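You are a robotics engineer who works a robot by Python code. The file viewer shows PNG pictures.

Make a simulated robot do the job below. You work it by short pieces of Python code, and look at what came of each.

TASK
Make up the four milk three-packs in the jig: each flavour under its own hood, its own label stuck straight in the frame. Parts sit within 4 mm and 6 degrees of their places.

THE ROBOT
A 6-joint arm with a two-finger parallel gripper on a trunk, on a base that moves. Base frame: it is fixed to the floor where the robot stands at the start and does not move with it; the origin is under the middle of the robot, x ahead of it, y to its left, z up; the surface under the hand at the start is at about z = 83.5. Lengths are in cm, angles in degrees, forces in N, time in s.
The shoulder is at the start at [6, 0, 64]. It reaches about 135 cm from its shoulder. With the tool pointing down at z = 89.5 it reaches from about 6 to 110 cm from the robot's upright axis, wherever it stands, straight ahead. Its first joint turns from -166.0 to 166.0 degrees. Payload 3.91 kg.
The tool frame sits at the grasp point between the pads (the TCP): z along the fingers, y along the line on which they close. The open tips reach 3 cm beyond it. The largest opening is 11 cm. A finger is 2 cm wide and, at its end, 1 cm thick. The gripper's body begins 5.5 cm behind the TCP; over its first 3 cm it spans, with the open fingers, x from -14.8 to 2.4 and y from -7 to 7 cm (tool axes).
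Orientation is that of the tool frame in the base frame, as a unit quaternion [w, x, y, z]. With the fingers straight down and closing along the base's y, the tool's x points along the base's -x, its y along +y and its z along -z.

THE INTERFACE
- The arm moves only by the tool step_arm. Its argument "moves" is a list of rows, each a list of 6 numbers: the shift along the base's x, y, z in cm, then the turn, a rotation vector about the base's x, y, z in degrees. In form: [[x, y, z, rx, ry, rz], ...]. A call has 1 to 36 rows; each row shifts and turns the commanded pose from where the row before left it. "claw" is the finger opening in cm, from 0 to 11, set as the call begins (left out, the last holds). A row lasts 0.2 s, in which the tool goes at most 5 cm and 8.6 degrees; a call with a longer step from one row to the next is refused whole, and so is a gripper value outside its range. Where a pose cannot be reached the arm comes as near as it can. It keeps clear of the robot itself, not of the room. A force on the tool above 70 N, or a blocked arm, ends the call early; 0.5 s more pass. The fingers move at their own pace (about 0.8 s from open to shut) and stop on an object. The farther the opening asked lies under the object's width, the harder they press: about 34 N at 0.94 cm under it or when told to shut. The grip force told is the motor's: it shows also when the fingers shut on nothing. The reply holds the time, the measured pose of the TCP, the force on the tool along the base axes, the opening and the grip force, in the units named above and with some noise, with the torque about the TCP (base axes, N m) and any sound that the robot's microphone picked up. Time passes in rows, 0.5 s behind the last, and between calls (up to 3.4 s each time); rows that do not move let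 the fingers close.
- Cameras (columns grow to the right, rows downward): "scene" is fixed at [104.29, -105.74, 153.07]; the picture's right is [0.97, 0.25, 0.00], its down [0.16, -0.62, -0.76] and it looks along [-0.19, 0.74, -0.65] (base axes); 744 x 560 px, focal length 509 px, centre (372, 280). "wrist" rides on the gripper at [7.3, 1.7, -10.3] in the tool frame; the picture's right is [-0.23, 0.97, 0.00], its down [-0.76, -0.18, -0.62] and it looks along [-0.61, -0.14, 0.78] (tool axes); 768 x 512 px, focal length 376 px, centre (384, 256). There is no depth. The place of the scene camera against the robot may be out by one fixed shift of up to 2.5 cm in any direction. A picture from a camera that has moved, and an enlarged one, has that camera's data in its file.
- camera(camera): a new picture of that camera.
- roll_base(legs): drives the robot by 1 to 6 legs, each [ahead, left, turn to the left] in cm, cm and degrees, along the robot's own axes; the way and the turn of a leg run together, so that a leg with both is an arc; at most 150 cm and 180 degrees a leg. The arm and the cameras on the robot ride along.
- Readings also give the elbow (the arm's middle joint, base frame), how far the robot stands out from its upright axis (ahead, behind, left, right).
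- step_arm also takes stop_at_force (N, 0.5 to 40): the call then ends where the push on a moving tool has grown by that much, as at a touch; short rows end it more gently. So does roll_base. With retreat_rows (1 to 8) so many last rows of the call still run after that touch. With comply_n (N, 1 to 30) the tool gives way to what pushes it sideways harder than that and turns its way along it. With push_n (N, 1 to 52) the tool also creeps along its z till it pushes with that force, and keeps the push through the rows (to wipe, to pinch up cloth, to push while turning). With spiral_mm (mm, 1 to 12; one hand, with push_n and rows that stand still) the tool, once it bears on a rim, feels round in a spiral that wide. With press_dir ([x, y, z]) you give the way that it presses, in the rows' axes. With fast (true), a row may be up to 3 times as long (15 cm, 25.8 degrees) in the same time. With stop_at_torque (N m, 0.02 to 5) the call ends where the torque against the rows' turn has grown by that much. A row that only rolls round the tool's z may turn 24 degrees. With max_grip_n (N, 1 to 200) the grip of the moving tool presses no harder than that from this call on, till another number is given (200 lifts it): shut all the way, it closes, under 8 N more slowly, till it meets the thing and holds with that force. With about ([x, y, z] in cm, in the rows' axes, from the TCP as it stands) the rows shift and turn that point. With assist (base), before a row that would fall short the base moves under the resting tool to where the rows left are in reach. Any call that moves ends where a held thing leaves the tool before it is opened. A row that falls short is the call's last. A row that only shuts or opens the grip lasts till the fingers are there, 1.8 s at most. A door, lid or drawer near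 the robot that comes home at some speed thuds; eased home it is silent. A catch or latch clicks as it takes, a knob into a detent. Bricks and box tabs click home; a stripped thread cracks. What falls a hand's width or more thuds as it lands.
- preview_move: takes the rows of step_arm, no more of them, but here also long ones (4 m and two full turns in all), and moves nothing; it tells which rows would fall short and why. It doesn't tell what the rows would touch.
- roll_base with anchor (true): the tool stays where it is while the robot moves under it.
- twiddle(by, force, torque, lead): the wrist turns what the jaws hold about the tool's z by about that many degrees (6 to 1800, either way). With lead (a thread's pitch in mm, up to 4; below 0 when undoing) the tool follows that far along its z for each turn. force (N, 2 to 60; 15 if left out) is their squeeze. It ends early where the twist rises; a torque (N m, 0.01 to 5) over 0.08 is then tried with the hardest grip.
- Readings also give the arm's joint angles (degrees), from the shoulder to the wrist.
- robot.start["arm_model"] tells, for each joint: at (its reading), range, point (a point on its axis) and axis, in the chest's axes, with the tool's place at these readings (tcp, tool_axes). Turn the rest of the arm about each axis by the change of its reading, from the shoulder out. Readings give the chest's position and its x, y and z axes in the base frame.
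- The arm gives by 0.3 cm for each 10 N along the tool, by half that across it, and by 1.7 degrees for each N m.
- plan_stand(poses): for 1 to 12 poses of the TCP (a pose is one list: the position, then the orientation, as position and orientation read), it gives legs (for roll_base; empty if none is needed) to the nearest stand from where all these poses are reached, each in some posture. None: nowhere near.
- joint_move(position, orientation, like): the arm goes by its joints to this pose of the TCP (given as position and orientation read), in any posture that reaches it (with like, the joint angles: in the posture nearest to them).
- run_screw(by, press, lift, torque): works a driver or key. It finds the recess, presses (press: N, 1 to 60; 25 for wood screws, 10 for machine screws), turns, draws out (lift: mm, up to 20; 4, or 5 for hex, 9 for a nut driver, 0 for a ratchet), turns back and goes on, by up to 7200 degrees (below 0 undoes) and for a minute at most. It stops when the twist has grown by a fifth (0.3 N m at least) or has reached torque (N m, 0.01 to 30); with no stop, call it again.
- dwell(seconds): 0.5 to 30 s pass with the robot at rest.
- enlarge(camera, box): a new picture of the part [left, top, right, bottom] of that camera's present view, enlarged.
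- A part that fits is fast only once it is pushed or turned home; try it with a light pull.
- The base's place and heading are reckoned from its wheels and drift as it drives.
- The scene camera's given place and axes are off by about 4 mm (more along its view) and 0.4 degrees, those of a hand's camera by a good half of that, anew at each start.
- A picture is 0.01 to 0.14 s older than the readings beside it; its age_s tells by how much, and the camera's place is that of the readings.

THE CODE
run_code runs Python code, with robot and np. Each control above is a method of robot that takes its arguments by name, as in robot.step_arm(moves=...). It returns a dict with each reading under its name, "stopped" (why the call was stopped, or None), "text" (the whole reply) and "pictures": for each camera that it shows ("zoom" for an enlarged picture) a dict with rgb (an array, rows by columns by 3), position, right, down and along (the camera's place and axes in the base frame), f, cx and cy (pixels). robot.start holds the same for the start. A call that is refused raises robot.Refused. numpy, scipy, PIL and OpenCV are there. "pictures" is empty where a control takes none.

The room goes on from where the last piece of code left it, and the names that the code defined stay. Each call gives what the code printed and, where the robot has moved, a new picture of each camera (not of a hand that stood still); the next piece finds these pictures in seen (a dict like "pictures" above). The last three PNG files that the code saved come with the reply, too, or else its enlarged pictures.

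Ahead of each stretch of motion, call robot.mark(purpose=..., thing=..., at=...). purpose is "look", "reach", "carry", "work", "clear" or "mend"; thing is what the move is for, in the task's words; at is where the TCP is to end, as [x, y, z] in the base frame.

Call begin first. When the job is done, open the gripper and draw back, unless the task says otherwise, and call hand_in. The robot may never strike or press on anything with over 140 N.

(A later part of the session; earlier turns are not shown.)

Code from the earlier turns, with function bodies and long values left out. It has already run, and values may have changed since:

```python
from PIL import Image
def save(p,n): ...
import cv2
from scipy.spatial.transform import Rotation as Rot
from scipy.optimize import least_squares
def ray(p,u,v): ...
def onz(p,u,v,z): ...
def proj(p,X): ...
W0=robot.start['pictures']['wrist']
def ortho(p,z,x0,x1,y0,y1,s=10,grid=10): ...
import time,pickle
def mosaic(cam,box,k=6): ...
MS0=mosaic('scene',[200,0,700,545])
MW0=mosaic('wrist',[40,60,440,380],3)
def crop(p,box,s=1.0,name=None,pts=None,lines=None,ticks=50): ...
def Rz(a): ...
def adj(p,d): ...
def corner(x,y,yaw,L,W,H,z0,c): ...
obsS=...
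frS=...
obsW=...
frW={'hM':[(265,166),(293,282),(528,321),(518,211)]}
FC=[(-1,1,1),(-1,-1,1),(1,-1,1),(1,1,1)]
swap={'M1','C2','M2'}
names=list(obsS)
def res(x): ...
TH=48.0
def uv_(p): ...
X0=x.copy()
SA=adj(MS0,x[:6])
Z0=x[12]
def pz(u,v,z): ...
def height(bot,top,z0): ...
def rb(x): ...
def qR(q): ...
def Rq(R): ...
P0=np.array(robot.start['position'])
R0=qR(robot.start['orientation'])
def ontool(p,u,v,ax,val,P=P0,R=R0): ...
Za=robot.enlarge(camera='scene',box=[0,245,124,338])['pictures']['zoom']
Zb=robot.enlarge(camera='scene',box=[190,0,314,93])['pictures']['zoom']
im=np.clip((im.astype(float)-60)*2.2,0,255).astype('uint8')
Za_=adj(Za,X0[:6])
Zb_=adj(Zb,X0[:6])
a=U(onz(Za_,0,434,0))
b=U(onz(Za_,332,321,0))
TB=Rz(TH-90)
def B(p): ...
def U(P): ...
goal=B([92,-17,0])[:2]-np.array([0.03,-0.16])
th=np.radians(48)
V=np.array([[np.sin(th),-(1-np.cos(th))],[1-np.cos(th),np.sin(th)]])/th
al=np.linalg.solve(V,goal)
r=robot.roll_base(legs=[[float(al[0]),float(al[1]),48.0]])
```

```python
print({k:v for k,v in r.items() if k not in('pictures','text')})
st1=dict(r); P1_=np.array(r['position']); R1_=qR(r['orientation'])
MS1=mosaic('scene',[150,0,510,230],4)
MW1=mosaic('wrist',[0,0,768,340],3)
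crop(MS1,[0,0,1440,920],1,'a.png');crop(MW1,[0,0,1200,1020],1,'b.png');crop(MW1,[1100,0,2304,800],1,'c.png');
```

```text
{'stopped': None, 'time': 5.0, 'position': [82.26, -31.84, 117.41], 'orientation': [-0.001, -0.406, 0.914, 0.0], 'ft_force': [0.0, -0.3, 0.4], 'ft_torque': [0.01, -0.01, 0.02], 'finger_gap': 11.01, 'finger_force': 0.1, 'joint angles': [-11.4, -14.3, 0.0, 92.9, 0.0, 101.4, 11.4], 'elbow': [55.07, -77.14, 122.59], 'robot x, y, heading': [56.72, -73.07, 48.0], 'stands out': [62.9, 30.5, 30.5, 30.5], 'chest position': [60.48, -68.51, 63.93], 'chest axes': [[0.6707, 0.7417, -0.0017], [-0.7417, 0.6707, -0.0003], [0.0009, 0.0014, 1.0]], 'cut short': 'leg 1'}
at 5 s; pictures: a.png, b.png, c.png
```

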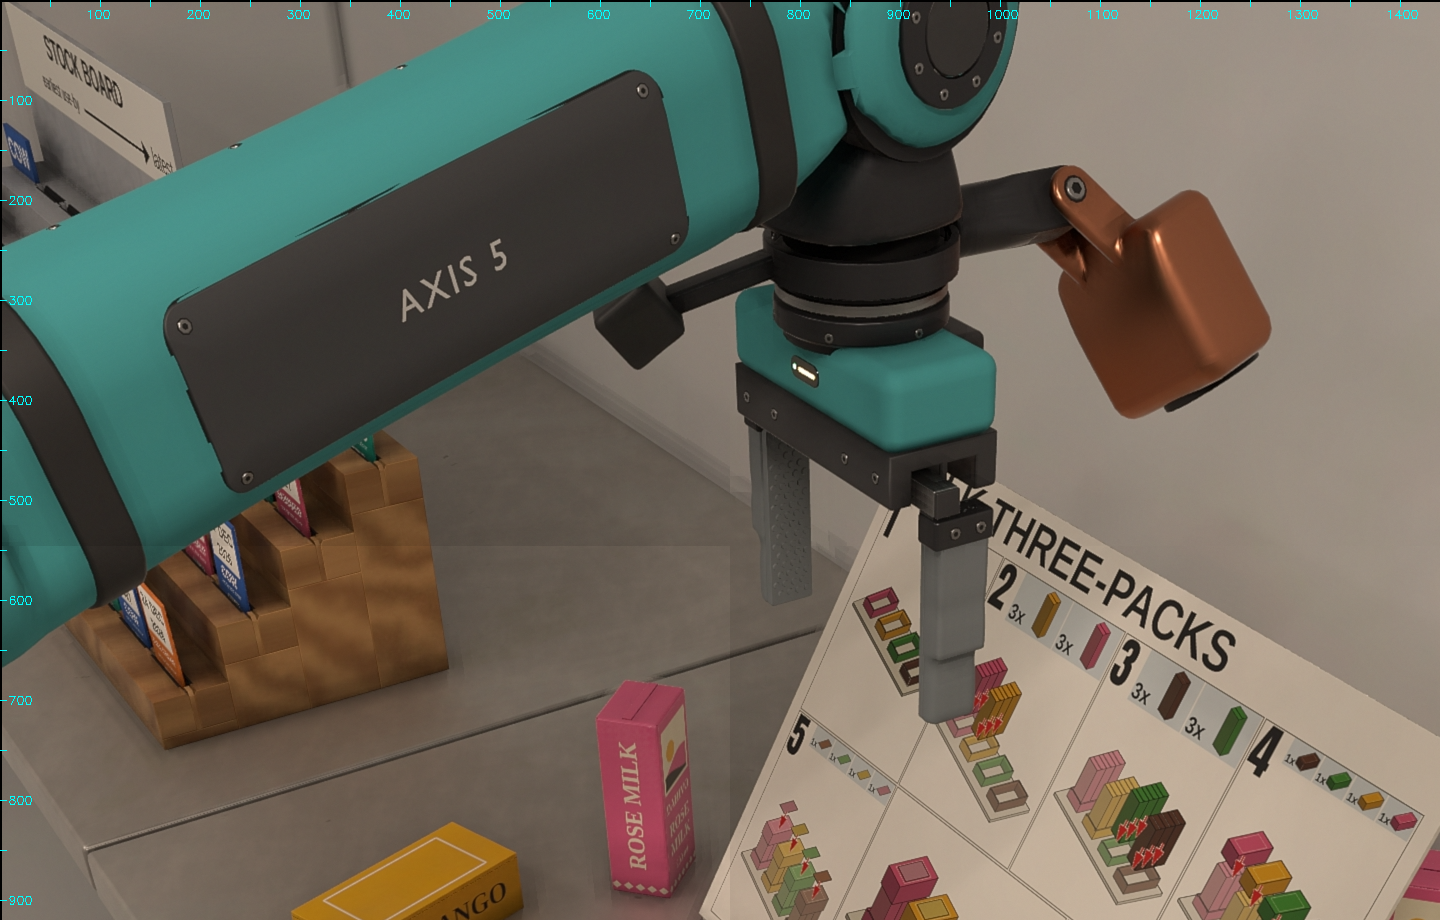

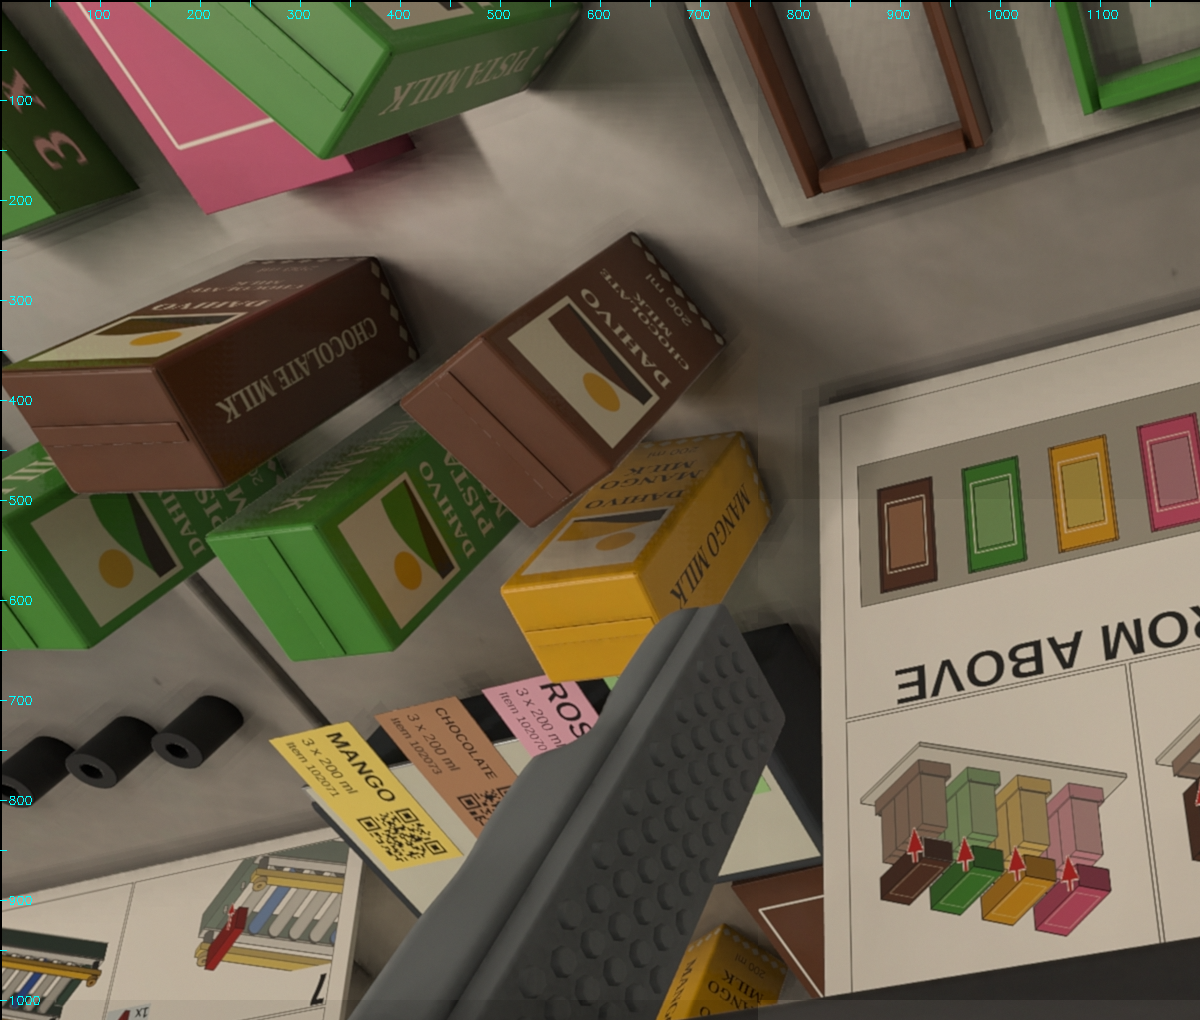

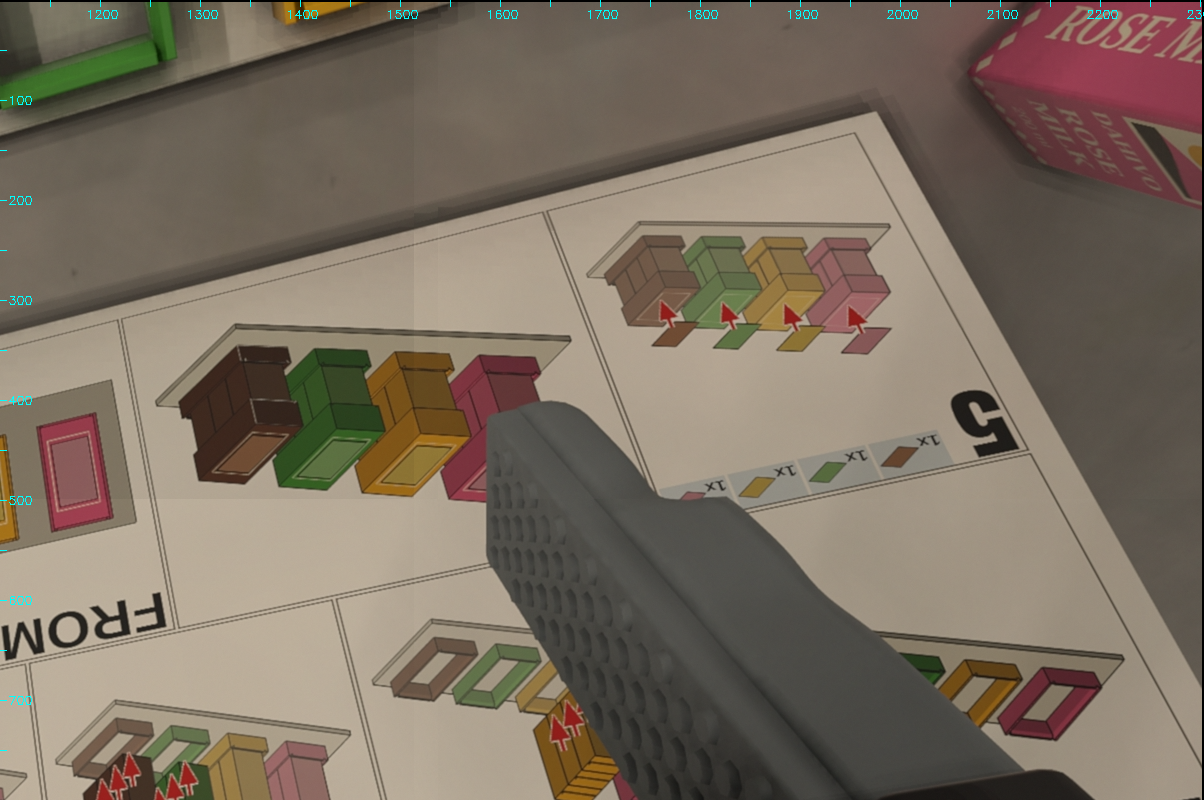

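```python
def toT(p):
    q=dict(p)
    for k in ('position','right','down','along'): q[k]=TB.T@np.array(p[k],float)
    return q
def pose(r): return U(r['position']),TB.T@qR(r['orientation'])
def wadj(p,Rt,d):   # hand-eye correction d in tool axes
    return adj(p,np.r_[Rt@d[:3],Rt@d[3:6]])
tS0,tS1,tW0,tW1=toT(MS0),toT(MS1),toT(MW0),toT(MW1)
pT0,RT0=pose(robot.start); pT1,RT1=pose(st1)
obsW1={'C1':[((-1,1,1),(483,337)),((-1,-1,1),(400,402)),((1,-1,1),(533,528)),((1,1,1),(612,470)),((-1,1,0),(633,231)),((1,1,0),(728,342))],
'M1':[((-1,1,1),(638,570)),((-1,-1,1),(500,589)),((1,-1,1),(551,683)),((-1,1,0),(742,431)),((1,1,0),(775,514))],
'C2':[((-1,1,1),(155,367)),((1,1,1),(224,489)),((1,-1,1),(76,494)),((-1,1,0),(377,256)),((1,1,0),(420,357)),((-1,-1,0),(249,259))],
'P2':[((-1,1,1),(305,524)),((-1,-1,1),(205,537)),((1,-1,1),(293,661)),((1,1,1),(396,651))],
'P1':[((1,1,1),(392,46)),((1,-1,1),(324,160))],
'hR':[((1,-1,1),(207,214)),((1,1,1),(352,171)),((1,1,0),(415,147))],
'hP':[((1,1,1),(55,213)),((1,1,0),(139,187))],'hC':[((-1,-1,1),(732,883))],
'R1':[((-1,-1,0),(2068,73)),((1,-1,0),(2142,162))]}
frW1={'hR':[None,None,(179,148),None],'hC':[None,(759,910),None,None]}
free=[((2124,2254),(350,722)),((2242,2353),(269,738)),((2434,2220),(391,870)),((2315,2129),(463,855)),((1979,2132),(456,697)),((2089,2224),(375,713)),((1946,2107),(482,688)),((1903,1817),(771,791)),
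      ((750,1369),(1977,111)),((767,1367),(1955,133)),((900,1490),(1645,212)),((1130,1711),(1120,320))]
def tri(obs):
    A=np.zeros((3,3));b=np.zeros(3)
    for p,uv in obs:
        o,d=ray(p,*uv); M=np.eye(3)-np.outer(d,d); A+=M; b+=M@o
    return np.linalg.solve(A,b)
x0=list(X0[:21])+[0,0,0]
for i,n in enumerate(names): q=X0[21+3*i:24+3*i]; x0+=[*uv_(q[:2]),q[2]+42]
def res(x):
    S=adj(tS0,x[:6]); S1=adj(tS1,x[:6]); W1=wadj(tW1,RT1,x[6:12]); z0=x[12]; r=[]
    W=adj(wadj(tW0,RT0,x[6:12]),[x[21],x[22],0,0,0,x[23]])
    for i,n in enumerate(names):
        q=x[24+3*i:27+3*i]; d=x[16:19] if n[0]=='h' else (x[[14,13,15]] if n in swap else x[13:16])
        for cam,ob,fr,sg in ((S,obsS,frS,1.5),(W,obsW,frW,1.5),(W1,obsW1,frW1,1.5)):
            for c,uv in ob.get(n,[]): r+=list((proj(cam,corner(*q,*d,z0,c))[0]-uv)/sg)
            for c,uv in zip(FC,fr.get(n,[])):
                if uv: r+=list((proj(cam,corner(*q,x[19],x[20],x[18],z0,c))[0]-uv)/sg)
    for a,b in free:
        X=tri([(S,a),(W1,b)]); r+=list((proj(S,X)[0]-a)/1.2)+list((proj(W1,X)[0]-b)/1.2)
    for X,uv in (((1,5.5,3),(771,606)),((-1,5.5,3),(812,598)),((1,-6.5,3),(929,725)),((-1,-6.5,3),(975,717))):
        r+=list((proj(S1,pT1+RT1@X)[0]-uv)/2)
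    r+=list(x[:3]/3)+list(x[3:6]/np.array([.4,.4,1.5]))+list(x[6:9]/.2)+list(x[9:12]/.25)+[(z0-83.5)/.3]+list(x[21:24]/2)
    return np.array(r)
s=least_squares(res,x0,loss='soft_l1'); x=s.x; X1=x.copy()
print(x[:24],np.sqrt(np.mean(s.fun**2)),s.fun[-24:]); print('sd',np.sqrt(np.diag(np.linalg.inv(s.jac.T@s.jac)))[:24])
for i,n in enumerate(names): print(n,x[24+3*i:27+3*i])
S=adj(tS0,x[:6]); W1=wadj(tW1,RT1,x[6:12])
for a,b in free: print(tri([(S,a),(W1,b)]))
```

```text
[-1.68  0.02 -0.11  0.21  0.22  0.48 -0.24 -0.01 -0.04  0.08 -0.08  0.06 83.69  4.7   3.71 11.77 12.25  5.56  3.82  8.56  4.34 -1.46 -0.68  0.55] 0.8849754209953149 [ 0.51  0.92  0.34 -0.72  0.33  0.64 -1.19 -2.17 -0.56  0.01 -0.04  0.53  0.56  0.32 -1.2  -0.05 -0.18  0.31 -0.31  0.25  0.63 -0.73 -0.34  0.28]
sd [0.51 0.45 0.33 0.06 0.06 0.24 0.14 0.17 0.14 0.08 0.08 0.23 0.28 0.04 0.03 0.09 0.1  0.05 0.04 0.07 0.04 0.47 0.29 0.24]
hM [ 47.49  21.85 108.85]
hR [110.2   19.49  90.05]
hP [120.84  18.5   93.15]
hC [107.19  63.76  92.94]
R1 [ 49.23  36.97 131.16]
P1 [102.2   22.02 117.34]
C1 [102.37  32.59 108.62]
M1 [103.45  39.12  84.08]
P2 [111.97  35.81  83.36]
C2 [113.64  29.76  78.69]
P3 [121.64  33.19  77.21]
R2 [87.34 63.44 41.39]
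M2 [93.9  65.59 91.21]
M3 [115.39  66.35 114.18]
[118.82  43.02  90.58]
[122.63  43.    90.59]
[122.46  50.66  90.64]
[118.69  50.56  90.69]
[113.82  42.9   90.65]
[117.62  42.95  90.55]
[112.65  42.83  90.56]
[103.66  50.26  90.71]
[55.39 36.73 84.39]
[56.21 37.11 84.81]
[66.3  37.19 84.99]
[84.55 35.37 88.16]
at 5 s; pictures: none, as the robot has not moved
```

```python
free=free[:-1]
s=least_squares(res,X1,loss='soft_l1'); X1=s.x.copy(); print(X1[:24],np.sqrt(np.mean(s.fun**2)))
dS=X1[:6].copy(); dW=X1[6:12].copy(); Z0=X1[12]
AM=robot.start['arm_model']; AT=np.array(AM['at']); AP=np.array(AM['point']); AX=np.array(AM['axis']); RNG=np.array(AM['range'])
CH=U(st1['chest position']); CR=TB.T@np.array(st1['chest axes']).T
print(CH,CR)
def fk(q,allf=False):
    R=np.eye(3); t=np.zeros(3); F=[]
    for i in range(7):
        if i!=2:
            Ri=Rot.from_rotvec(AX[i]/np.linalg.norm(AX[i])*np.radians(q[i]-AT[i])).as_matrix()
            t=t+R@(AP[i]-Ri@AP[i]); R=R@Ri
        F.append((CR@R,CH+CR@t))
    P=F[6][0]@np.array(AM['tcp'])+F[6][1]; Rt=F[6][0]@np.array(AM['tool_axes']).T
    return (P,Rt,F) if allf else (P,Rt)
q1=np.array(st1['joint angles']); Pf,Rf,F=fk(q1,True); print(Pf,pT1,Rf,RT1)
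S1=adj(tS1,dS)
print('copper',[ontool(S1,*q,1,y,pT1,RT1) for q,y in (((1128,419),-2.5),((1272,330),-2.5),((1200,190),0),((1060,290),2),((1070,166),0),((960,190),0),((960,255),0))])
print('cam',[ontool(S1,*q,1,1.7,pT1,RT1) for q in ((594,318),(637,369),(685,325),(655,275),(770,255))])
print('flange',[ontool(S1,*q,1,0,pT1,RT1) for q in ((765,240),(958,245),(775,320),(948,320),(1018,20),(945,150))])
S=adj(toT(seen['scene']),dS)
J=[F[i][0]@AP[i]+F[i][1] for i in range(7)]; print(np.array(J))
im=crop(S,[0,0,500,560],2,'a.png',pts=proj(S,np.array(J)),lines=[proj(S,np.array([J[1],J[2]+(J[2]-J[1])*2.3])),proj(S,np.array([J[4]-(J[5]-J[4])*.45,J[5]]))])
```

```text
[-1.69  0.04 -0.11  0.21  0.22  0.49 -0.25 -0.01 -0.04  0.06 -0.07  0.06 83.68  4.7   3.71 11.77 12.25  5.56  3.82  8.56  4.34 -1.47 -0.69  0.56] 0.7695420091916688
[ 90.79 -10.44  63.93] [[ 0. -1. -0.]
 [ 1.  0.  0.]
 [-0. -0.  1.]]
[ 82.47  31.19 117.43] [ 82.44  31.38 117.41] [[-0. -1.  0.]
 [-1.  0.  0.]
 [-0. -0. -1.]] [[-0. -1. -0.]
 [-1.  0. -0.]
 [ 0.  0. -1.]]
copper [array([-10.9 ,  -2.5 ,  -5.22]), array([-17.99,  -2.5 ,  -7.39]), array([-15.66,   0.  , -12.46]), array([-10.62,   2.  ,  -8.99]), array([ -9.23,   0.  , -14.24]), array([ -4.3 ,   0.  , -14.12]), array([ -4.37,   0.  , -11.85])]
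cam [array([  9.76,   1.7 , -11.61]), array([ 8.27,  1.7 , -9.57]), array([  6.26,   1.7 , -10.74]), array([  7.31,   1.7 , -12.64]), array([  2.7 ,   1.7 , -12.56])]
flange [array([  3.84,   0.  , -13.68]), array([ -4.27,   0.  , -12.22]), array([  3.54,   0.  , -10.91]), array([-3.9 ,  0.  , -9.59]), array([ -6.59,   0.  , -19.39]), array([ -3.61,   0.  , -15.56])]
[[ 90.8  -10.55  48.99]
 [ 90.8  -10.55  63.99]
 [ 91.65 -14.86  81.22]
 [ 92.78 -20.52 122.58]
 [ 89.6   -4.59 130.57]
 [ 82.47  31.18 137.93]
 [ 82.47  31.18 130.93]]
at 5 s; pictures: a.png
```

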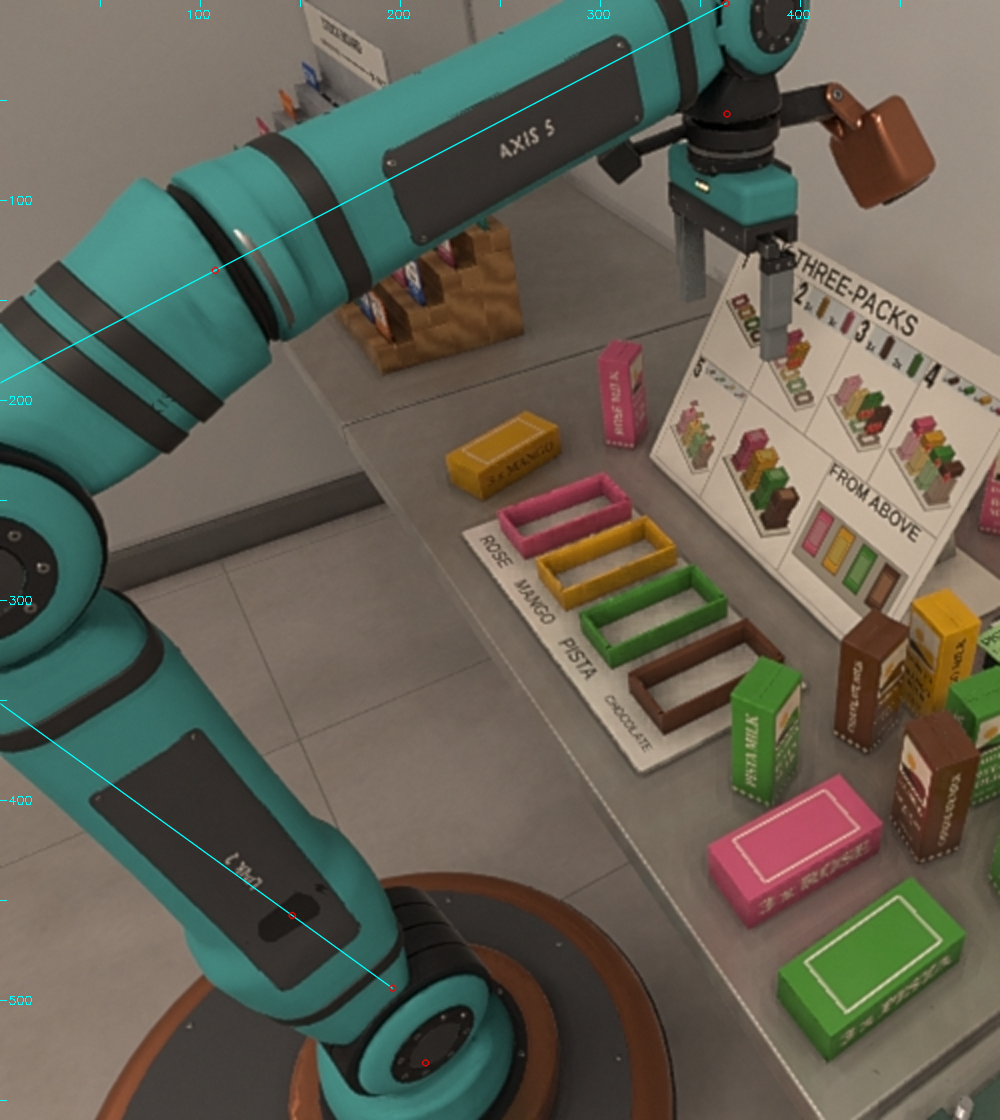

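```python
# view 0 in the old frame (SA), view 1 in the new
def polymask(shape,poly):
    m=np.zeros(shape,np.uint8); cv2.fillPoly(m,[np.array(poly,np.int32)],1); return m>0
m0=polymask((600,900),[(557,0),(557,60),(572,145),(608,182),(640,215),(690,208),(718,198),(726,172),(706,40),(680,0)])
m1=polymask((920,1440),[(1040,245),(1055,170),(1075,165),(1135,220),(1180,190),(1203,192),(1272,325),(1258,358),(1170,412),(1128,419),(1115,410),(1058,295),(1062,268)])
g=np.mgrid[-22:-4:.25,-10:6:.25,-17:-2:.25].reshape(3,-1).T
a=proj(SA,P0+g@R0.T); b=proj(S1,pT1+g@RT1.T)
ia=np.clip(a.astype(int),0,[899,599]); ib=np.clip(b.astype(int),0,[1439,919])
k=m0[ia[:,1],ia[:,0]]&m1[ib[:,1],ib[:,0]]; H=g[k]
for z in np.arange(-15,-3,1.):
    h=H[np.abs(H[:,2]-z)<.2]
    if len(h): print(z,h.min(0)[:2],h.max(0)[:2])
def raydist(p,uv,A,Bp):
    o,d=ray(p,*uv); e=(Bp-A)/np.linalg.norm(Bp-A); n=np.cross(d,e); n/=np.linalg.norm(n)
    t=np.linalg.lstsq(np.stack([e,-d],1),o-A,rcond=None)[0][0]
    return round(float((o-A)@n),1),round(float(t),1)
print('fore (from wrist)',[raydist(S,uv,J[5],J[4]) for uv in ((345,57),(280,85),(212,126),(180,150),(140,172),(93,225),(50,245),(275,3),(170,50),(120,72),(70,90))])
print('upper (from shoulder)',[raydist(S,uv,J[1],J[3]) for uv in ((175,420),(150,405),(100,345),(75,310),(93,470),(60,430),(5,380),(203,480))])
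print('elbow',raydist(S,(52,280),J[1],J[3]))
crop(S1,[960,120,1320,460],3,'a.png');
```

```text
-14.0 [-11.75  -6.  ] [-8.75  0.5 ]
-13.0 [-13.75  -6.75] [-8.5  3.5]
-12.0 [-14.    -7.75] [-8.25  3.75]
-11.0 [-14.75  -8.5 ] [-8.5  4. ]
-10.0 [-15.25  -8.5 ] [-8.5  4.5]
-9.0 [-15.5   -8.25] [-8.75  4.  ]
-8.0 [-15.75  -6.75] [-9.25  4.  ]
-7.0 [-15.5  -5.5] [-9.75  3.5 ]
-6.0 [-14.75  -4.  ] [-10.5    3.25]
-5.0 [-13.5  -2. ] [-11.5    2.25]
fore (from wrist) [(-4.8, 6.5), (-3.9, 16.8), (-4.1, 27.0), (-4.7, 31.7), (-4.6, 36.7), (-6.8, 43.8), (-6.3, 48.1), (4.2, 12.4), (4.5, 26.7), (4.6, 32.6), (5.1, 37.8)]
upper (from shoulder) [(5.1, 20.5), (3.8, 26.8), (4.0, 41.6), (4.5, 48.1), (-6.9, 25.2), (-5.8, 34.9), (-5.4, 46.1), (2.3, 1.9)]
elbow (4.6, 53.1)
at 5 s; pictures: a.png
```

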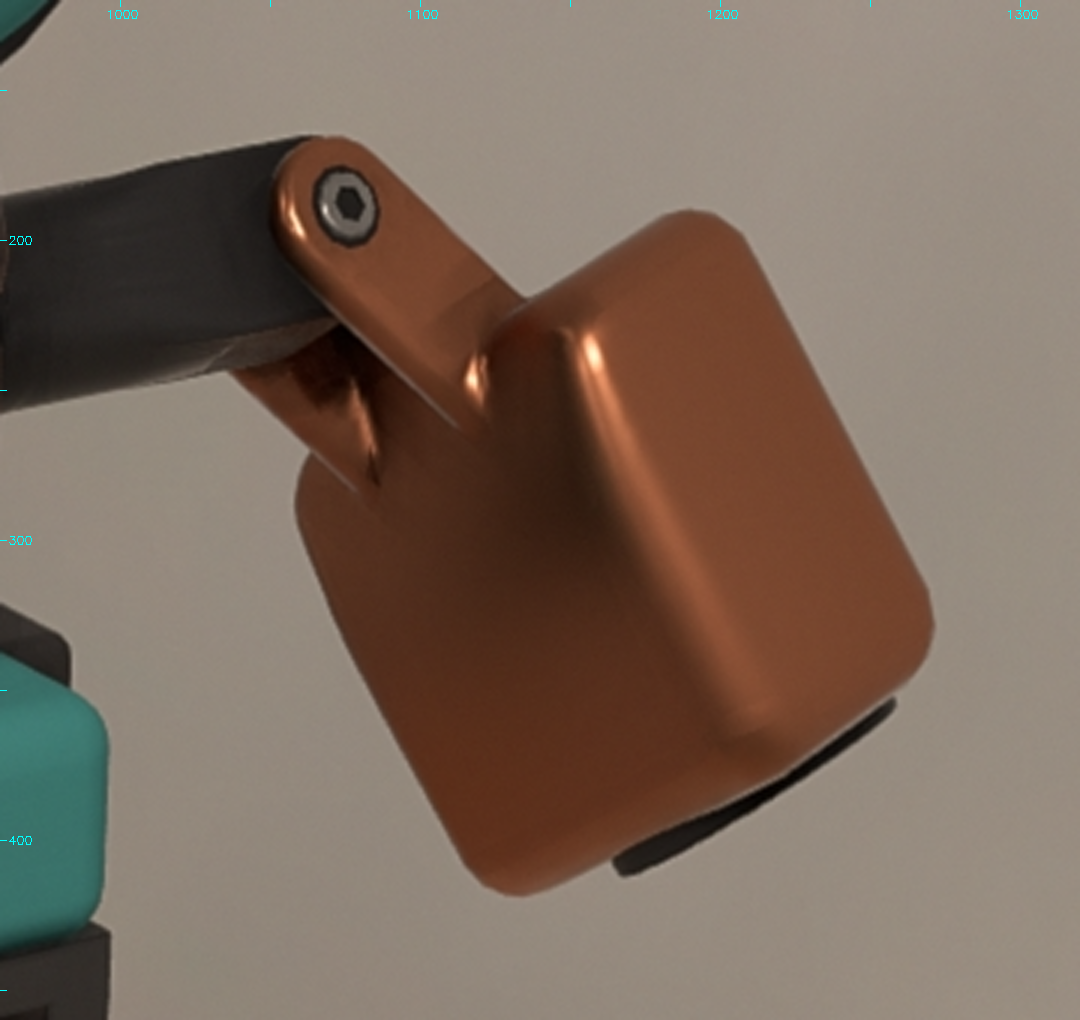

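```python
S=adj(tS0,dS); W1=wadj(tW1,RT1,dW); Wo=adj(wadj(tW0,RT0,dW),[X1[21],X1[22],0,0,0,X1[23]])
Lp=robot.enlarge(camera='scene',box=[305,300,400,372])['pictures']['zoom']; crop(Lp,[0,0,744,560],1.6,'a.png')
Lw=robot.enlarge(camera='wrist',box=[240,0,360,80])['pictures']['zoom']; crop(Lw,[0,0,768,512],1.5,'b.png')
jo=[[(292,1533),(613,1417),(693,1496),(367,1621),(376,1681),(697,1555),(302,1593),(614,1485)],
[(408,1678),(740,1546),(829,1635),(487,1774),(498,1835),(832,1695),(416,1738),(740,1617)],
[(536,1836),(882,1689),(982,1789),(630,1946),(636,2009),(982,1851),(544,1896),(879,1763)],
[(683,2019),(1042,1852),(1155,1967),(790,2143),(793,2207),None,(689,2078),(1036,1928)]]
def jp(x,k):
    u0,v0,yaw,pit,L,W,H,t,zb,t2=x
    loc=np.array([(-W/2,-L/2,H),(-W/2,L/2,H),(W/2,L/2,H),(W/2,-L/2,H),(W/2,-L/2,0),(W/2,L/2,0),(-W/2,-L/2,0),(-W/2+t,L/2-t2,0)])+[(k-1.5)*pit,0,0]
    return loc@Rz(yaw).T+[u0,v0,zb]
def rj(x):
    r=[]
    for k in range(4):
        pp=proj(S,jp(x,k))
        for a,b in zip(pp,jo[k]):
            if b: r+=list(a-b)
    for k,i,uv in ((3,2,(807,197)),(3,1,(983,145)),(2,2,(1084,115)),(2,1,(1273,58))): r+=list(proj(W1,jp(x,k)[i])[0]-uv)
    for k,i,uv in ((0,0,(211,417)),(0,6,(248,387)),(1,0,(197,580)),(1,6,(227,545)),(2,0,(185,707))): r+=list(proj(Wo,jp(x,k)[i])[0]-uv)
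    return np.array(r)
s=least_squares(rj,[76,23,0,9.5,12.9,6,2.7,.4,84.2,.4],loss='soft_l1'); print(s.x,s.fun[-18:],np.sqrt(np.mean(s.fun**2))); XJ=s.x
print('wall',[onz(S,*q,Z0) for q in ((2880,2125),(2630,1955),(2240,1700),(975,850))])
print('edge',[onz(S,*q,Z0) for q in ((800,2672),(957,2900))])
Sf=adj(toT(seen['scene']),dS); print('nb board',onz(Sf,632,420,Z0+.5),onz(Sf,744,500,Z0+.5),'hidden',onz(S,1708,1528,Z0))
print('disp',[onz(S,*q,Z0) for q in ((2293,2472),(2497,2325),(1748,2005))],[onz(S,*q,90.5) for q in ((1986,1761),(2541,2166),(2325,2328),(1770,1877))])
```

```text
[76.52 23.01  1.15  9.55 12.86  6.09  2.66  0.51 84.44  0.51] [ 0.1   1.34 -0.38  0.95  2.43 -0.04  4.2   0.02  1.29  2.97 -0.5   1.63  0.38  0.41  2.72  0.93  0.22  4.24] 1.3998226680813426
wall [array([124.65,  71.67,  83.68]), array([116.08,  71.67,  83.68]), array([100.83,  71.23,  83.68]), array([18.47, 70.36, 83.68])]
edge [array([106.87,   9.89,  83.68]), array([114.24,  10.03,  83.68])]
nb board [128.85  51.79  84.18] [145.46  53.51  84.18] hidden [83.24 62.37 83.68]
disp [array([123.39,  46.75,  83.68]), array([123.21,  55.58,  83.68]), array([102.48,  46.46,  83.68])] [array([103.05,  54.43,  90.5 ]), array([122.75,  54.75,  90.5 ]), array([123.2 ,  45.49,  90.5 ]), array([103.28,  45.2 ,  90.5 ])]
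at 5 s; pictures: a.png, b.png
```

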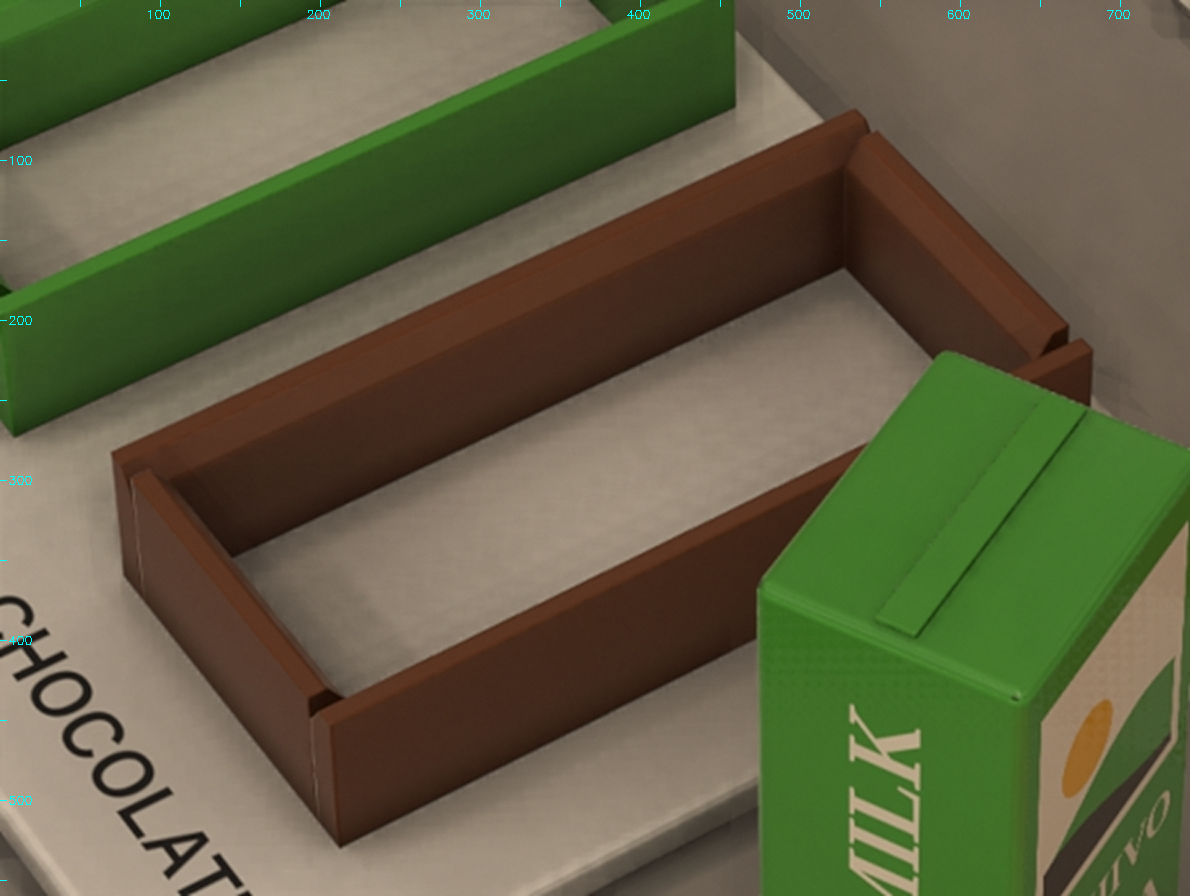

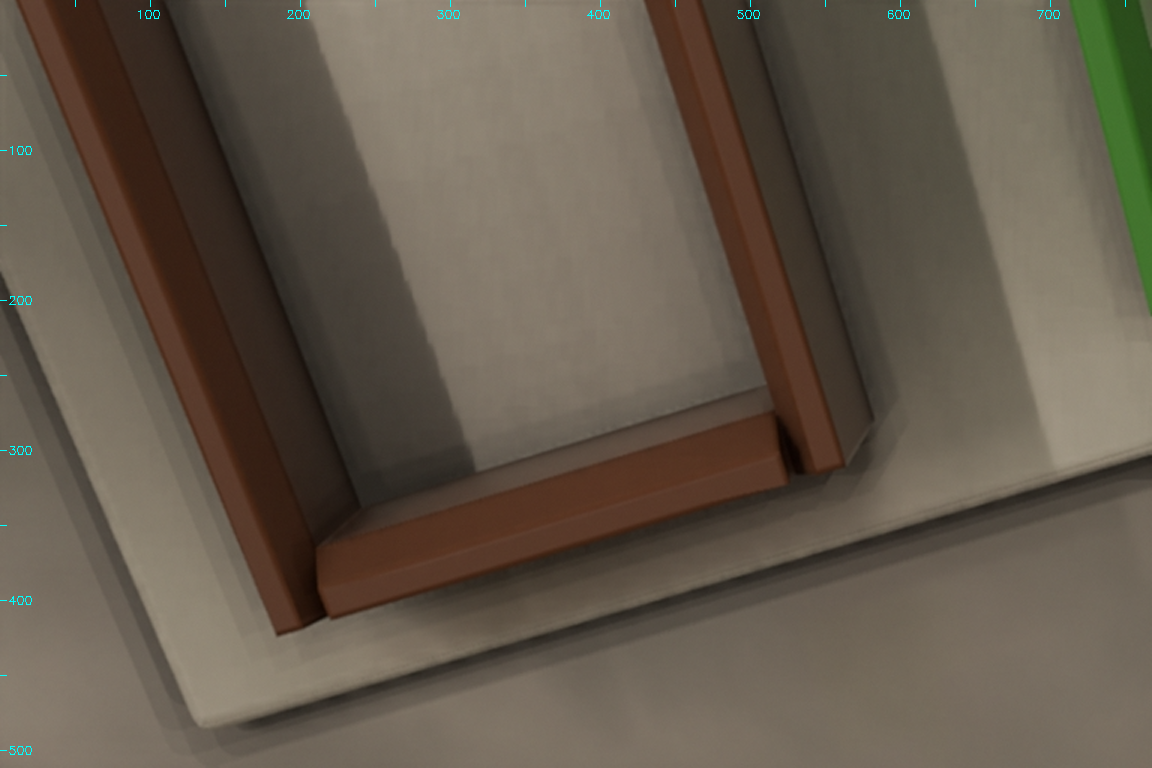

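```python
AXn=np.array([a/np.linalg.norm(a) if np.linalg.norm(a)>0 else a for a in AX]); TCP0=np.array(AM['tcp']); TA0=Rot.from_matrix(np.array(AM['tool_axes']).T).as_matrix()
def rod(a,t):
    K=np.array([[0,-a[2],a[1]],[a[2],0,-a[0]],[-a[1],a[0],0]]); return np.eye(3)+np.sin(t)*K+(1-np.cos(t))*K@K
def fk(q):
    R=CR.copy(); t=CH.copy(); pts=[]; axs=[]
    for i in range(7):
        pts.append(R@AP[i]+t); axs.append(R@AXn[i])
        if i!=2:
            Ri=rod(AXn[i],np.radians(q[i]-AT[i])); t=t+R@(AP[i]-Ri@AP[i]); R=R@Ri
    return R@TCP0+t,R@TA0,np.array(pts),np.array(axs)
IDX=[0,1,3,4,5,6]
def ik(P,R,q0):
    q=np.array(q0,float)
    for it in range(60):
        p,r,pts,axs=fk(q); e=np.r_[P-p,30*Rot.from_matrix(R@r.T).as_rotvec()]
        if np.linalg.norm(e)<.01: return q,True
        Jm=np.r_[np.cross(axs[IDX],p-pts[IDX]).T,30*axs[IDX].T]
        dq=np.degrees(Jm.T@np.linalg.solve(Jm@Jm.T+.5*np.eye(6),e)); dq*=min(1,20/np.abs(dq).max()); q[IDX]+=dq
    return q,False
def jmargin(q): return min(min(q[i]-RNG[i,0],RNG[i,1]-q[i]) for i in IDX)
def boxpts(lo,hi,st=.8):
    g=np.stack(np.meshgrid(*[np.linspace(a,b,max(2,int(np.ceil((b-a)/st))+1)) for a,b in zip(lo,hi)]),-1).reshape(-1,3)
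    return g[np.any((np.abs(g-lo)<1e-6)|(np.abs(g-hi)<1e-6),1)]
def cyl(r,z0,z1): return np.array([(r*np.cos(a),r*np.sin(a),z) for a in np.arange(0,6.28,.3) for z in np.linspace(z0,z1,6)])
HB={'rail':boxpts((-2.4,-5.7,-7.7),(2.4,5.7,-5.5)),'body':boxpts((-2.6,-5.5,-10.5),(2.6,5.5,-7.7)),'side':boxpts((-5.3,-2,-11),(-2.6,2,-6.3)),
    'flange':cyl(4.1,-10,-16),'cam':np.r_[boxpts((6.1,.1,-12.9),(9.9,3.8,-9.4)),boxpts((3,0,-13.2),(7,2.5,-11.5))],
    'copper':np.r_[boxpts((-15,-5.5,-9.5),(-9.5,2.5,-5.3),1),boxpts((-14.3,-5.5,-13.2),(-8.5,2.5,-9.5),1),boxpts((-11,-3,-14.5),(-4,1.5,-11.7),1)]}
FG=np.r_[boxpts((-1,0,.7),(1,1,3),.6),boxpts((-1,0,-4.4),(1,1.5,.7),.7),boxpts((-1.2,-.1,-5.6),(1.2,1.5,-4.3))]
def handparts(gap):
    d=dict(HB); f=FG+[0,gap/2,0]; d['fing']=np.r_[f,f*[1,-1,1]]; return d
CW,CT,CHt=4.73,3.75,11.8; HL,HW,HH=12.25,5.56,3.82
OBJ={}
for i,n in enumerate(names):
    q=X1[24+3*i:27+3*i].copy()
    if n in swap: q[2]-=90
    OBJ[n]=[q[0],q[1],q[2],Z0]     # yaw = wide / long axis, z of the bottom
def obox(n):
    u,v,y,z=OBJ[n]; d=np.array([HL,HW,HH] if n[0]=='h' else [CW,CT,CHt]); return np.array([u,v,z+d[2]/2]),Rz(y),d/2
def Rx(a): return rod(np.array([1.,0,0]),np.radians(a))
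def Ry(a): return rod(np.array([0,1.,0]),np.radians(a))
def abox(lo,hi): lo=np.array(lo,float);hi=np.array(hi,float); return (lo+hi)/2,np.eye(3),(hi-lo)/2
Rb=Rz(.7)@Rx(-30.1)
ENV={'wall':(np.array([100,81.3,120.]),Rz(.7),np.array([200,10,100.])),'table':(np.array([100,50,Z0-2.5]),Rz(.7),np.array([200,40.2,2.5])),
 'board':(np.array([76.3,37.0,84.3])+Rb@[0,.25,15.05],Rb,np.array([21.2,.35,15.1])),'strut':abox((57,44,83),(95.5,53.5,95)),
 'disp':abox((102.3,42.8,83),(123.7,55.8,90.7)),'nboard':(np.array([150,52,84.2])+Rx(-30)@[0,.25,15],Rx(-30),np.array([21.3,.4,15.2])),'nstuff':abox((129,10,83),(170,50,93))}
def slot(k,j):  # pocket k (rose,mango,pista,choc), offset j along it in cm
    return (np.array([XJ[0],XJ[1],XJ[8]])+Rz(XJ[2])@[(k-1.5)*XJ[3],j,0])
for k in range(4): ENV['pk%d'%k]=(slot(k,0)+[0,0,1.33],Rz(XJ[2]),np.array([3.05,6.43,1.33]))
def sdf(P,b):
    q=np.abs((P-b[0])@b[1])-b[2]; return np.linalg.norm(np.maximum(q,0),axis=1)+np.minimum(q.max(1),0)
def clear(P,R,gap,q=None,skip=(),held=None,top=3):
    parts={k:(P+v@R.T,0) for k,v in handparts(gap).items()}
    if held is not None: parts['held']=(P+held@R.T,0)
    if q is not None:
        _,_,pts,axs=fk(q); e=(pts[4]-pts[5])/np.linalg.norm(pts[4]-pts[5])
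        parts['wrist']=(np.array([pts[5]+axs[5]*t for t in (-1.5,0,1.5)]),5.0)
        parts['fore']=(pts[5]+np.outer(np.arange(4,38,2),e),4.8); parts['fore2']=(pts[5]+np.outer(np.arange(42,56,2),e),7)
        parts['upper']=(pts[1]+np.outer(np.linspace(0,1,25),pts[3]-pts[1]),6.3)
    bx=dict(ENV); bx.update({n:obox(n) for n in OBJ}); out=[]
    allp=np.concatenate([v[0] for v in parts.values()]); rad=np.concatenate([np.full(len(v[0]),v[1]) for v in parts.values()]); lab=np.concatenate([[k]*len(v[0]) for k,v in parts.items()])
    for n,b in bx.items():
        if n in skip: continue
        d=sdf(allp,b)-rad; i=d.argmin(); out.append((round(float(d[i]),2),n,str(lab[i])))
    return sorted(out)[:top]
def tool(h,pitch=0,roll=0):
    # h: heading of the bracket (-x) in the table frame; pitch>0: the fingers point toward the heading (bracket up)
    return Rz(h)@Ry(-pitch)@Rx(roll)@np.diag([-1.,1,-1])
def seedq(P,R):
    w=P-20.5*R[:,2]-CH; az=np.degrees(np.arctan2(w[1],w[0])); h=np.degrees(np.arctan2(R[1,1],R[0,1]))-90
    return [90-az,0,0,90,0,90,((az-h+180)%360)-180]
def solve(P,R): return ik(P,R,seedq(P,R))
print(solve(pT1,RT1),np.round(tool(90)-RT1,2))
OBJ['C3']=[81.5,64.5,45,Z0]
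for n in ('M2','M3','R2'):
    u,v,y,z=OBJ[n]; out=[]
    for ty,hs in (('wide',(y+90,y-90)),('thin',(y,y+180))):
        for h in hs:
            best=[]
            for p in range(-60,71,5):
                R=tool(h,p); P=np.array([u,v,z+CHt-1.2])-R[:,2]*1.2
                q,ok=solve(P,R); q[6]=(q[6]+180)%360-180
                if not ok or jmargin(q)<1: continue
                c=clear(P,R,(CW if ty=='wide' else CT)+1.8,q,skip=(n,),top=2); best.append((c[0][0],p,c,q))
            best.sort(key=lambda t:-t[0]+abs(t[1])*.005)
            if best: print(n,ty,round(h%360),best[0][1:])
```

```text
(array([-11.36, -14.09,   0.  ,  92.75,   0.08, 101.44,  11.36]), True) [[ 0. -0.  0.]
 [-0. -0.  0.]
 [-0. -0. -0.]]
M2 wide 91 (55, [(-3.05, 'board', 'wrist'), (-2.35, 'strut', 'cam')], array([  3.28,   1.4 ,   0.  , 110.82,  16.54,  13.41, -18.75]))
M2 wide 271 (-45, [(-4.54, 'strut', 'copper'), (-3.73, 'board', 'wrist')], array([  3.1 ,   2.92,   0.  , 105.95,   7.08,  26.4 , 170.53]))
M2 thin 1 (0, [(-0.09, 'wall', 'rail'), (2.66, 'board', 'fore')], array([ 2.2 , 16.65,  0.  , 81.82,  0.01, 81.54, 86.47]))
M2 thin 181 (0, [(-0.09, 'wall', 'rail'), (2.66, 'board', 'fore')], array([  2.21,  16.64,   0.  ,  81.82,   0.01,  81.54, -93.54]))
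M3 wide 204 (-30, [(0.41, 'wall', 'rail'), (0.49, 'M2', 'copper')], array([  11.34,   14.67,    0.  ,   87.59,  -27.38,   62.06, -115.98]))
M3 wide 24 (40, [(-0.07, 'wall', 'copper'), (0.05, 'board', 'fore')], array([  9.33,  13.29,   0.  ,  91.74, -39.56,  57.15,  73.17]))
M3 thin 114 (60, [(0.31, 'disp', 'cam'), (1.23, 'wall', 'copper')], array([ 28.26,  10.63,   0.  , 101.43,  68.88,  47.51, -93.39]))
M3 thin 294 (-30, [(0.62, 'wall', 'cam'), (1.71, 'disp', 'copper')], array([ 23.3 ,  13.79,   0.  ,  88.76,  25.57,  58.86, 122.61]))
R2 wide 131 (65, [(-2.33, 'strut', 'cam'), (-2.19, 'board', 'wrist')], array([   9.03,    3.87,    0.  ,  111.61,   79.2 ,   45.44, -101.95]))
R2 wide 311 (-15, [(-0.34, 'board', 'copper'), (-0.22, 'M2', 'fing')], array([  0.08,  10.38,   0.  ,  90.96,  10.71,  67.7 , 135.29]))
R2 thin 41 (30, [(-1.17, 'board', 'fore'), (-0.54, 'wall', 'copper')], array([ -9.98,   8.77,   0.  ,  95.28, -28.76,  62.36,  68.98]))
R2 thin 221 (0, [(0.21, 'C3', 'fing'), (0.22, 'board', 'copper')], array([  -2.8 ,   14.51,    0.  ,   84.75,    0.01,   80.75, -128.71]))
at 5 s; pictures: none, as the robot has not moved
```

```python
def grasp_pose(n,h,pitch=0,tip=0,dx=0,depth=2.4,ty='wide'):
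    # depth: pad centre (1.3 behind the tips) below the carton's top; tip: roll about the carton's foot; dx: shift toward the bracket
    u,v,y,z=OBJ[n]; Rh=Rz(h)@Rx(tip); R=Rh@Ry(-pitch)@np.diag([-1.,1,-1])
    C=np.array([u,v,z])+Rh@[dx,0,CHt-depth]
    return C-R[:,2]*1.7,R
def search(n,types=('wide','thin'),skip=(),mis=(0,),tips=(0,),dxs=(0,),ps=range(-60,71,5),extra=1.8,depth=1.6):
    u,v,y,z=OBJ[n]
    for ty in types:
        for h0 in ((y+90,y-90) if ty=='wide' else (y,y+180)):
            best=[]
            for m in mis:
              for tp in tips:
                for dx in dxs:
                  for p in ps:
                    P,R=grasp_pose(n,h0+m,p,tp,dx,depth); g=(CW if ty=='wide' else CT)+extra+abs(np.sin(np.radians(m)))*2
                    c=clear(P,R,g,None,skip=(n,)+skip,top=1)
                    if c[0][0]<-.3: continue
                    q,ok=solve(P,R); q[6]=(q[6]+180)%360-180
                    if not ok or jmargin(q)<1: continue
                    c=clear(P,R,g,q,skip=(n,)+skip,top=3); best.append((c[0][0]-abs(p)*.005-abs(m)*.02-abs(tp)*.08-abs(dx)*.2,dict(m=m,tip=tp,dx=dx,p=p),c,q))
            best.sort(key=lambda t:-t[0])
            for b in best[:2]: print(n,ty,round(h0%360),*b[1:])
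t=time.time()
search('M3',skip=('M2',),mis=(-8,0,8),tips=(-3,0,3),dxs=(-.6,0,.6),ps=range(-60,71,10))
search('M2',types=('thin',),tips=(-5,-3,3,5),ps=(-10,0,10))
print(time.time()-t)
```

```text
M3 wide 204 {'m': 0, 'tip': -3, 'dx': 0.6, 'p': -30} [(1.32, 'wall', 'fing'), (2.23, 'disp', 'copper'), (3.03, 'board', 'fore')] [  11.51   12.98    0.     89.86  -26.19   59.12 -114.99]
M3 wide 204 {'m': 8, 'tip': -3, 'dx': 0.6, 'p': -20} [(1.39, 'wall', 'fing'), (4.48, 'disp', 'copper'), (5.37, 'board', 'copper')] [  14.47   14.1     0.     86.65  -12.84   63.08 -132.04]
M3 wide 24 {'m': -8, 'tip': 3, 'dx': -0.6, 'p': 30} [(1.06, 'wall', 'fing'), (2.43, 'board', 'fore'), (3.53, 'nboard', 'copper')] [ 10.68  14.21   0.    88.22 -28.36  63.44  73.53]
M3 wide 24 {'m': -8, 'tip': 3, 'dx': 0, 'p': 30} [(0.9, 'wall', 'fing'), (2.8, 'board', 'fore'), (2.95, 'nboard', 'copper')] [ 11.1   14.48   0.    87.86 -28.25  63.33  73.08]
M3 thin 114 {'m': 0, 'tip': 0, 'dx': 0, 'p': 60} [(0.16, 'disp', 'cam'), (1.62, 'wall', 'copper'), (3.8, 'nboard', 'body')] [ 28.55  10.43   0.   101.85  69.05  47.68 -93.8 ]
M3 thin 114 {'m': 0, 'tip': 0, 'dx': -0.6, 'p': 60} [(0.16, 'disp', 'cam'), (2.17, 'wall', 'copper'), (3.73, 'nboard', 'body')] [ 28.96  10.1    0.   102.28  69.1   48.   -94.1 ]
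M3 thin 294 {'m': -8, 'tip': 0, 'dx': 0.6, 'p': -30} [(1.75, 'disp', 'copper'), (1.78, 'wall', 'cam'), (5.13, 'hC', 'fing')] [ 22.85  12.15   0.    90.91  22.68  55.03 131.33]
M3 thin 294 {'m': 0, 'tip': 0, 'dx': 0.6, 'p': -30} [(1.4, 'wall', 'cam'), (1.75, 'disp', 'copper'), (4.2, 'nstuff', 'copper')] [ 23.79  13.23   0.    89.47  25.77  58.94 122.02]
M2 thin 1 {'m': 0, 'tip': 5, 'dx': 0, 'p': 0} [(1.45, 'wall', 'rail'), (2.41, 'board', 'fore'), (3.05, 'R2', 'fing')] [ 2.33 13.84  0.   85.68  0.34 75.5  86.26]
M2 thin 1 {'m': 0, 'tip': 5, 'dx': 0, 'p': 10} [(1.46, 'wall', 'rail'), (2.14, 'board', 'fore'), (2.92, 'R2', 'fing')] [ -0.68  13.75   0.    86.15 -10.28  75.22  91.99]
M2 thin 181 {'m': 0, 'tip': -5, 'dx': 0, 'p': 0} [(1.45, 'wall', 'rail'), (2.41, 'board', 'fore'), (3.05, 'R2', 'fing')] [  2.35  13.83   0.    85.68   0.34  75.5  -93.75]
M2 thin 181 {'m': 0, 'tip': -5, 'dx': 0, 'p': -10} [(1.46, 'wall', 'rail'), (2.14, 'board', 'fore'), (2.73, 'C3', 'copper')] [ -0.66  13.75   0.    86.15 -10.27  75.22 -88.03]
21.44281029701233
at 5 s; pictures: none, as the robot has not moved
```

```python
D_=np.diag([-1.,1,-1])
def RW(w): return Rz(w[3])@Rx(w[5])@Ry(-w[4])@D_
def toW(P,R,href=90):
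    a=Rot.from_matrix(R@D_).as_euler('ZXY',degrees=True); return np.r_[P,href+((a[0]-href+180)%360-180),-a[2],a[1]]
ST=dict(r=st1,w=toW(pT1,RT1),gap=11.,held=None,q=np.array(st1['joint angles']))
LOG=[]
def dense(ws,rad):
    ws=[np.array(w,float) for w in ws]; out=[ws[0]]
    def seg(a,b): 
        n=max(2,int(max(np.linalg.norm((b-a)[:3]),np.abs(b-a)[3:].max()/2)/.05)); return [a+(b-a)*t for t in np.linspace(0,1,n)[1:]]
    for i in range(1,len(ws)-1):
        a,b,c=ws[i-1:i+2]; r_=rad[i-1] if hasattr(rad,'__len__') else rad
        la=max(np.linalg.norm((b-a)[:3]),1e-6); lc=max(np.linalg.norm((c-b)[:3]),1e-6)
        p=b+(a-b)*min(.5,r_/la); n=b+(c-b)*min(.5,r_/lc)
        out+=seg(out[-1],p)+[(1-t)**2*p+2*t*(1-t)*b+t*t*n for t in np.linspace(0,1,120)[1:]]
    return np.array(out+seg(out[-1],ws[-1]))
def plan(ws,rad=6,v=4.4,w=8.0,v0=1.2,v1=.7,acc=1.1,start=None):
    d=dense([ST['w'] if start is None else start]+list(ws),rad); dd=np.diff(d,axis=0)
    s=np.r_[0,np.cumsum(np.maximum(np.maximum(np.linalg.norm(dd[:,:3],axis=1),np.linalg.norm(dd[:,3:],axis=1)*v/w),1e-9))]
    sp=np.minimum(v,np.minimum(np.sqrt(v0**2+2*acc*s),np.sqrt(v1**2+2*acc*.7*(s[-1]-s))))
    t=np.r_[0,np.cumsum(np.diff(s)/((sp[1:]+sp[:-1])/2))]; n=max(1,int(np.ceil(t[-1])))
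    ts=np.linspace(0,t[-1],n+1); return np.stack([np.interp(ts,t,d[:,k]) for k in range(6)],1)
def rows(path): return [[float(x) for x in np.r_[B(b[:3]-a[:3]),B(np.degrees(Rot.from_matrix(RW(b)@RW(a).T).as_rotvec()))]] for a,b in zip(path[:-1],path[1:])]
def check(path,gap=None,skip=(),held='cur',q=None,show=5):
    q=ST['q'] if q is None else q; worst={}; jm=99; gap=ST['gap'] if gap is None else gap; held=ST['held'] if isinstance(held,str) else held
    pp=np.array([a+(b-a)*t for a,b in zip(path[:-1],path[1:]) for t in (.5,1)]); dqm=0
    for i,w in enumerate(pp):
        q2,ok=ik(w[:3],RW(w),q); dqm=max(dqm,np.abs(q2-q).max()*2); q=q2; jm=min(jm,jmargin(q) if ok else -99)
        for c in clear(w[:3],RW(w),gap,q,skip,held,8):
            if c[1] not in worst or c[0]<worst[c[1]][0]: worst[c[1]]=(c[0],c[1],c[2],i//2+1)
    print('rows',len(path)-1,'joint margin %.0f'%jm,'dq/row %.0f'%dqm,'q',np.round(q),sorted(worst.values())[:show]); return q
def upd(r,cmd=None):
    P,R=pose(r); m=toW(P,R,ST['w'][3] if cmd is None else cmd[3]); ST['r']=r; ST['q']=np.array(r['joint angles']); ST['m']=m
    ST['w']=m.copy() if cmd is None else np.array(cmd)
    extra={k:v for k,v in r.items() if k not in ('stopped','text','time','position','orientation','ft_force','ft_torque','finger_gap','finger_force','joint angles','elbow','robot x, y, heading','stands out','chest position','chest axes','pictures')}
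    print('t',r['time'],'at',m,'err',None if cmd is None else m-cmd,'F',U(r['ft_force']),'T',U(r['ft_torque']),'gap',r['finger_gap'],r['finger_force'],'stop',r['stopped'],extra)
    LOG.append(r)
def go(path,claw=None,hold=0,**kw):
    R_=rows(path)+[[0.]*6]*hold
    if claw is not None: kw['claw']=float(claw); ST['gap']=claw if ST['held'] is None else ST['gap']
    r=robot.step_arm(moves=R_,**kw); upd(r,None if (r['stopped'] or 'cut short' in r) else path[-1]); return r
def mark(p,t,w): robot.mark(purpose=p,thing=t,at=[float(x) for x in B(w[:3])])
path=plan([[90,46,118,135,0,0],[94.5,60.5,116,181,0,0]],rad=10); check(path)
print(robot.preview_move(moves=rows(path))['text'])
mark('reach','mango milk carton',path[-1]); r=go(path)
```

```text
rows 15 joint margin 13 dq/row 10 q [  3.  14.   0.  64.   0. 102. -94.] [(2.78, 'board', 'fing', 14), (3.73, 'wall', 'fing', 15), (6.76, 'table', 'upper', 15), (12.53, 'pk3', 'upper', 15), (13.6, 'pk2', 'upper', 15)]
every row is in reach
t 9.5 at [ 94.59  60.41 116.   180.78  -0.04   0.11] err [ 0.09 -0.09  0.   -0.22 -0.04  0.11] F [-0.64 -0.04 -1.2 ] T [0.   0.   0.02] gap 11.01 0.1 stop None {"joints allow a turn about the tool's z of": [250.0, -70.0]}
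at 10 s; pictures: scene, wrist
```

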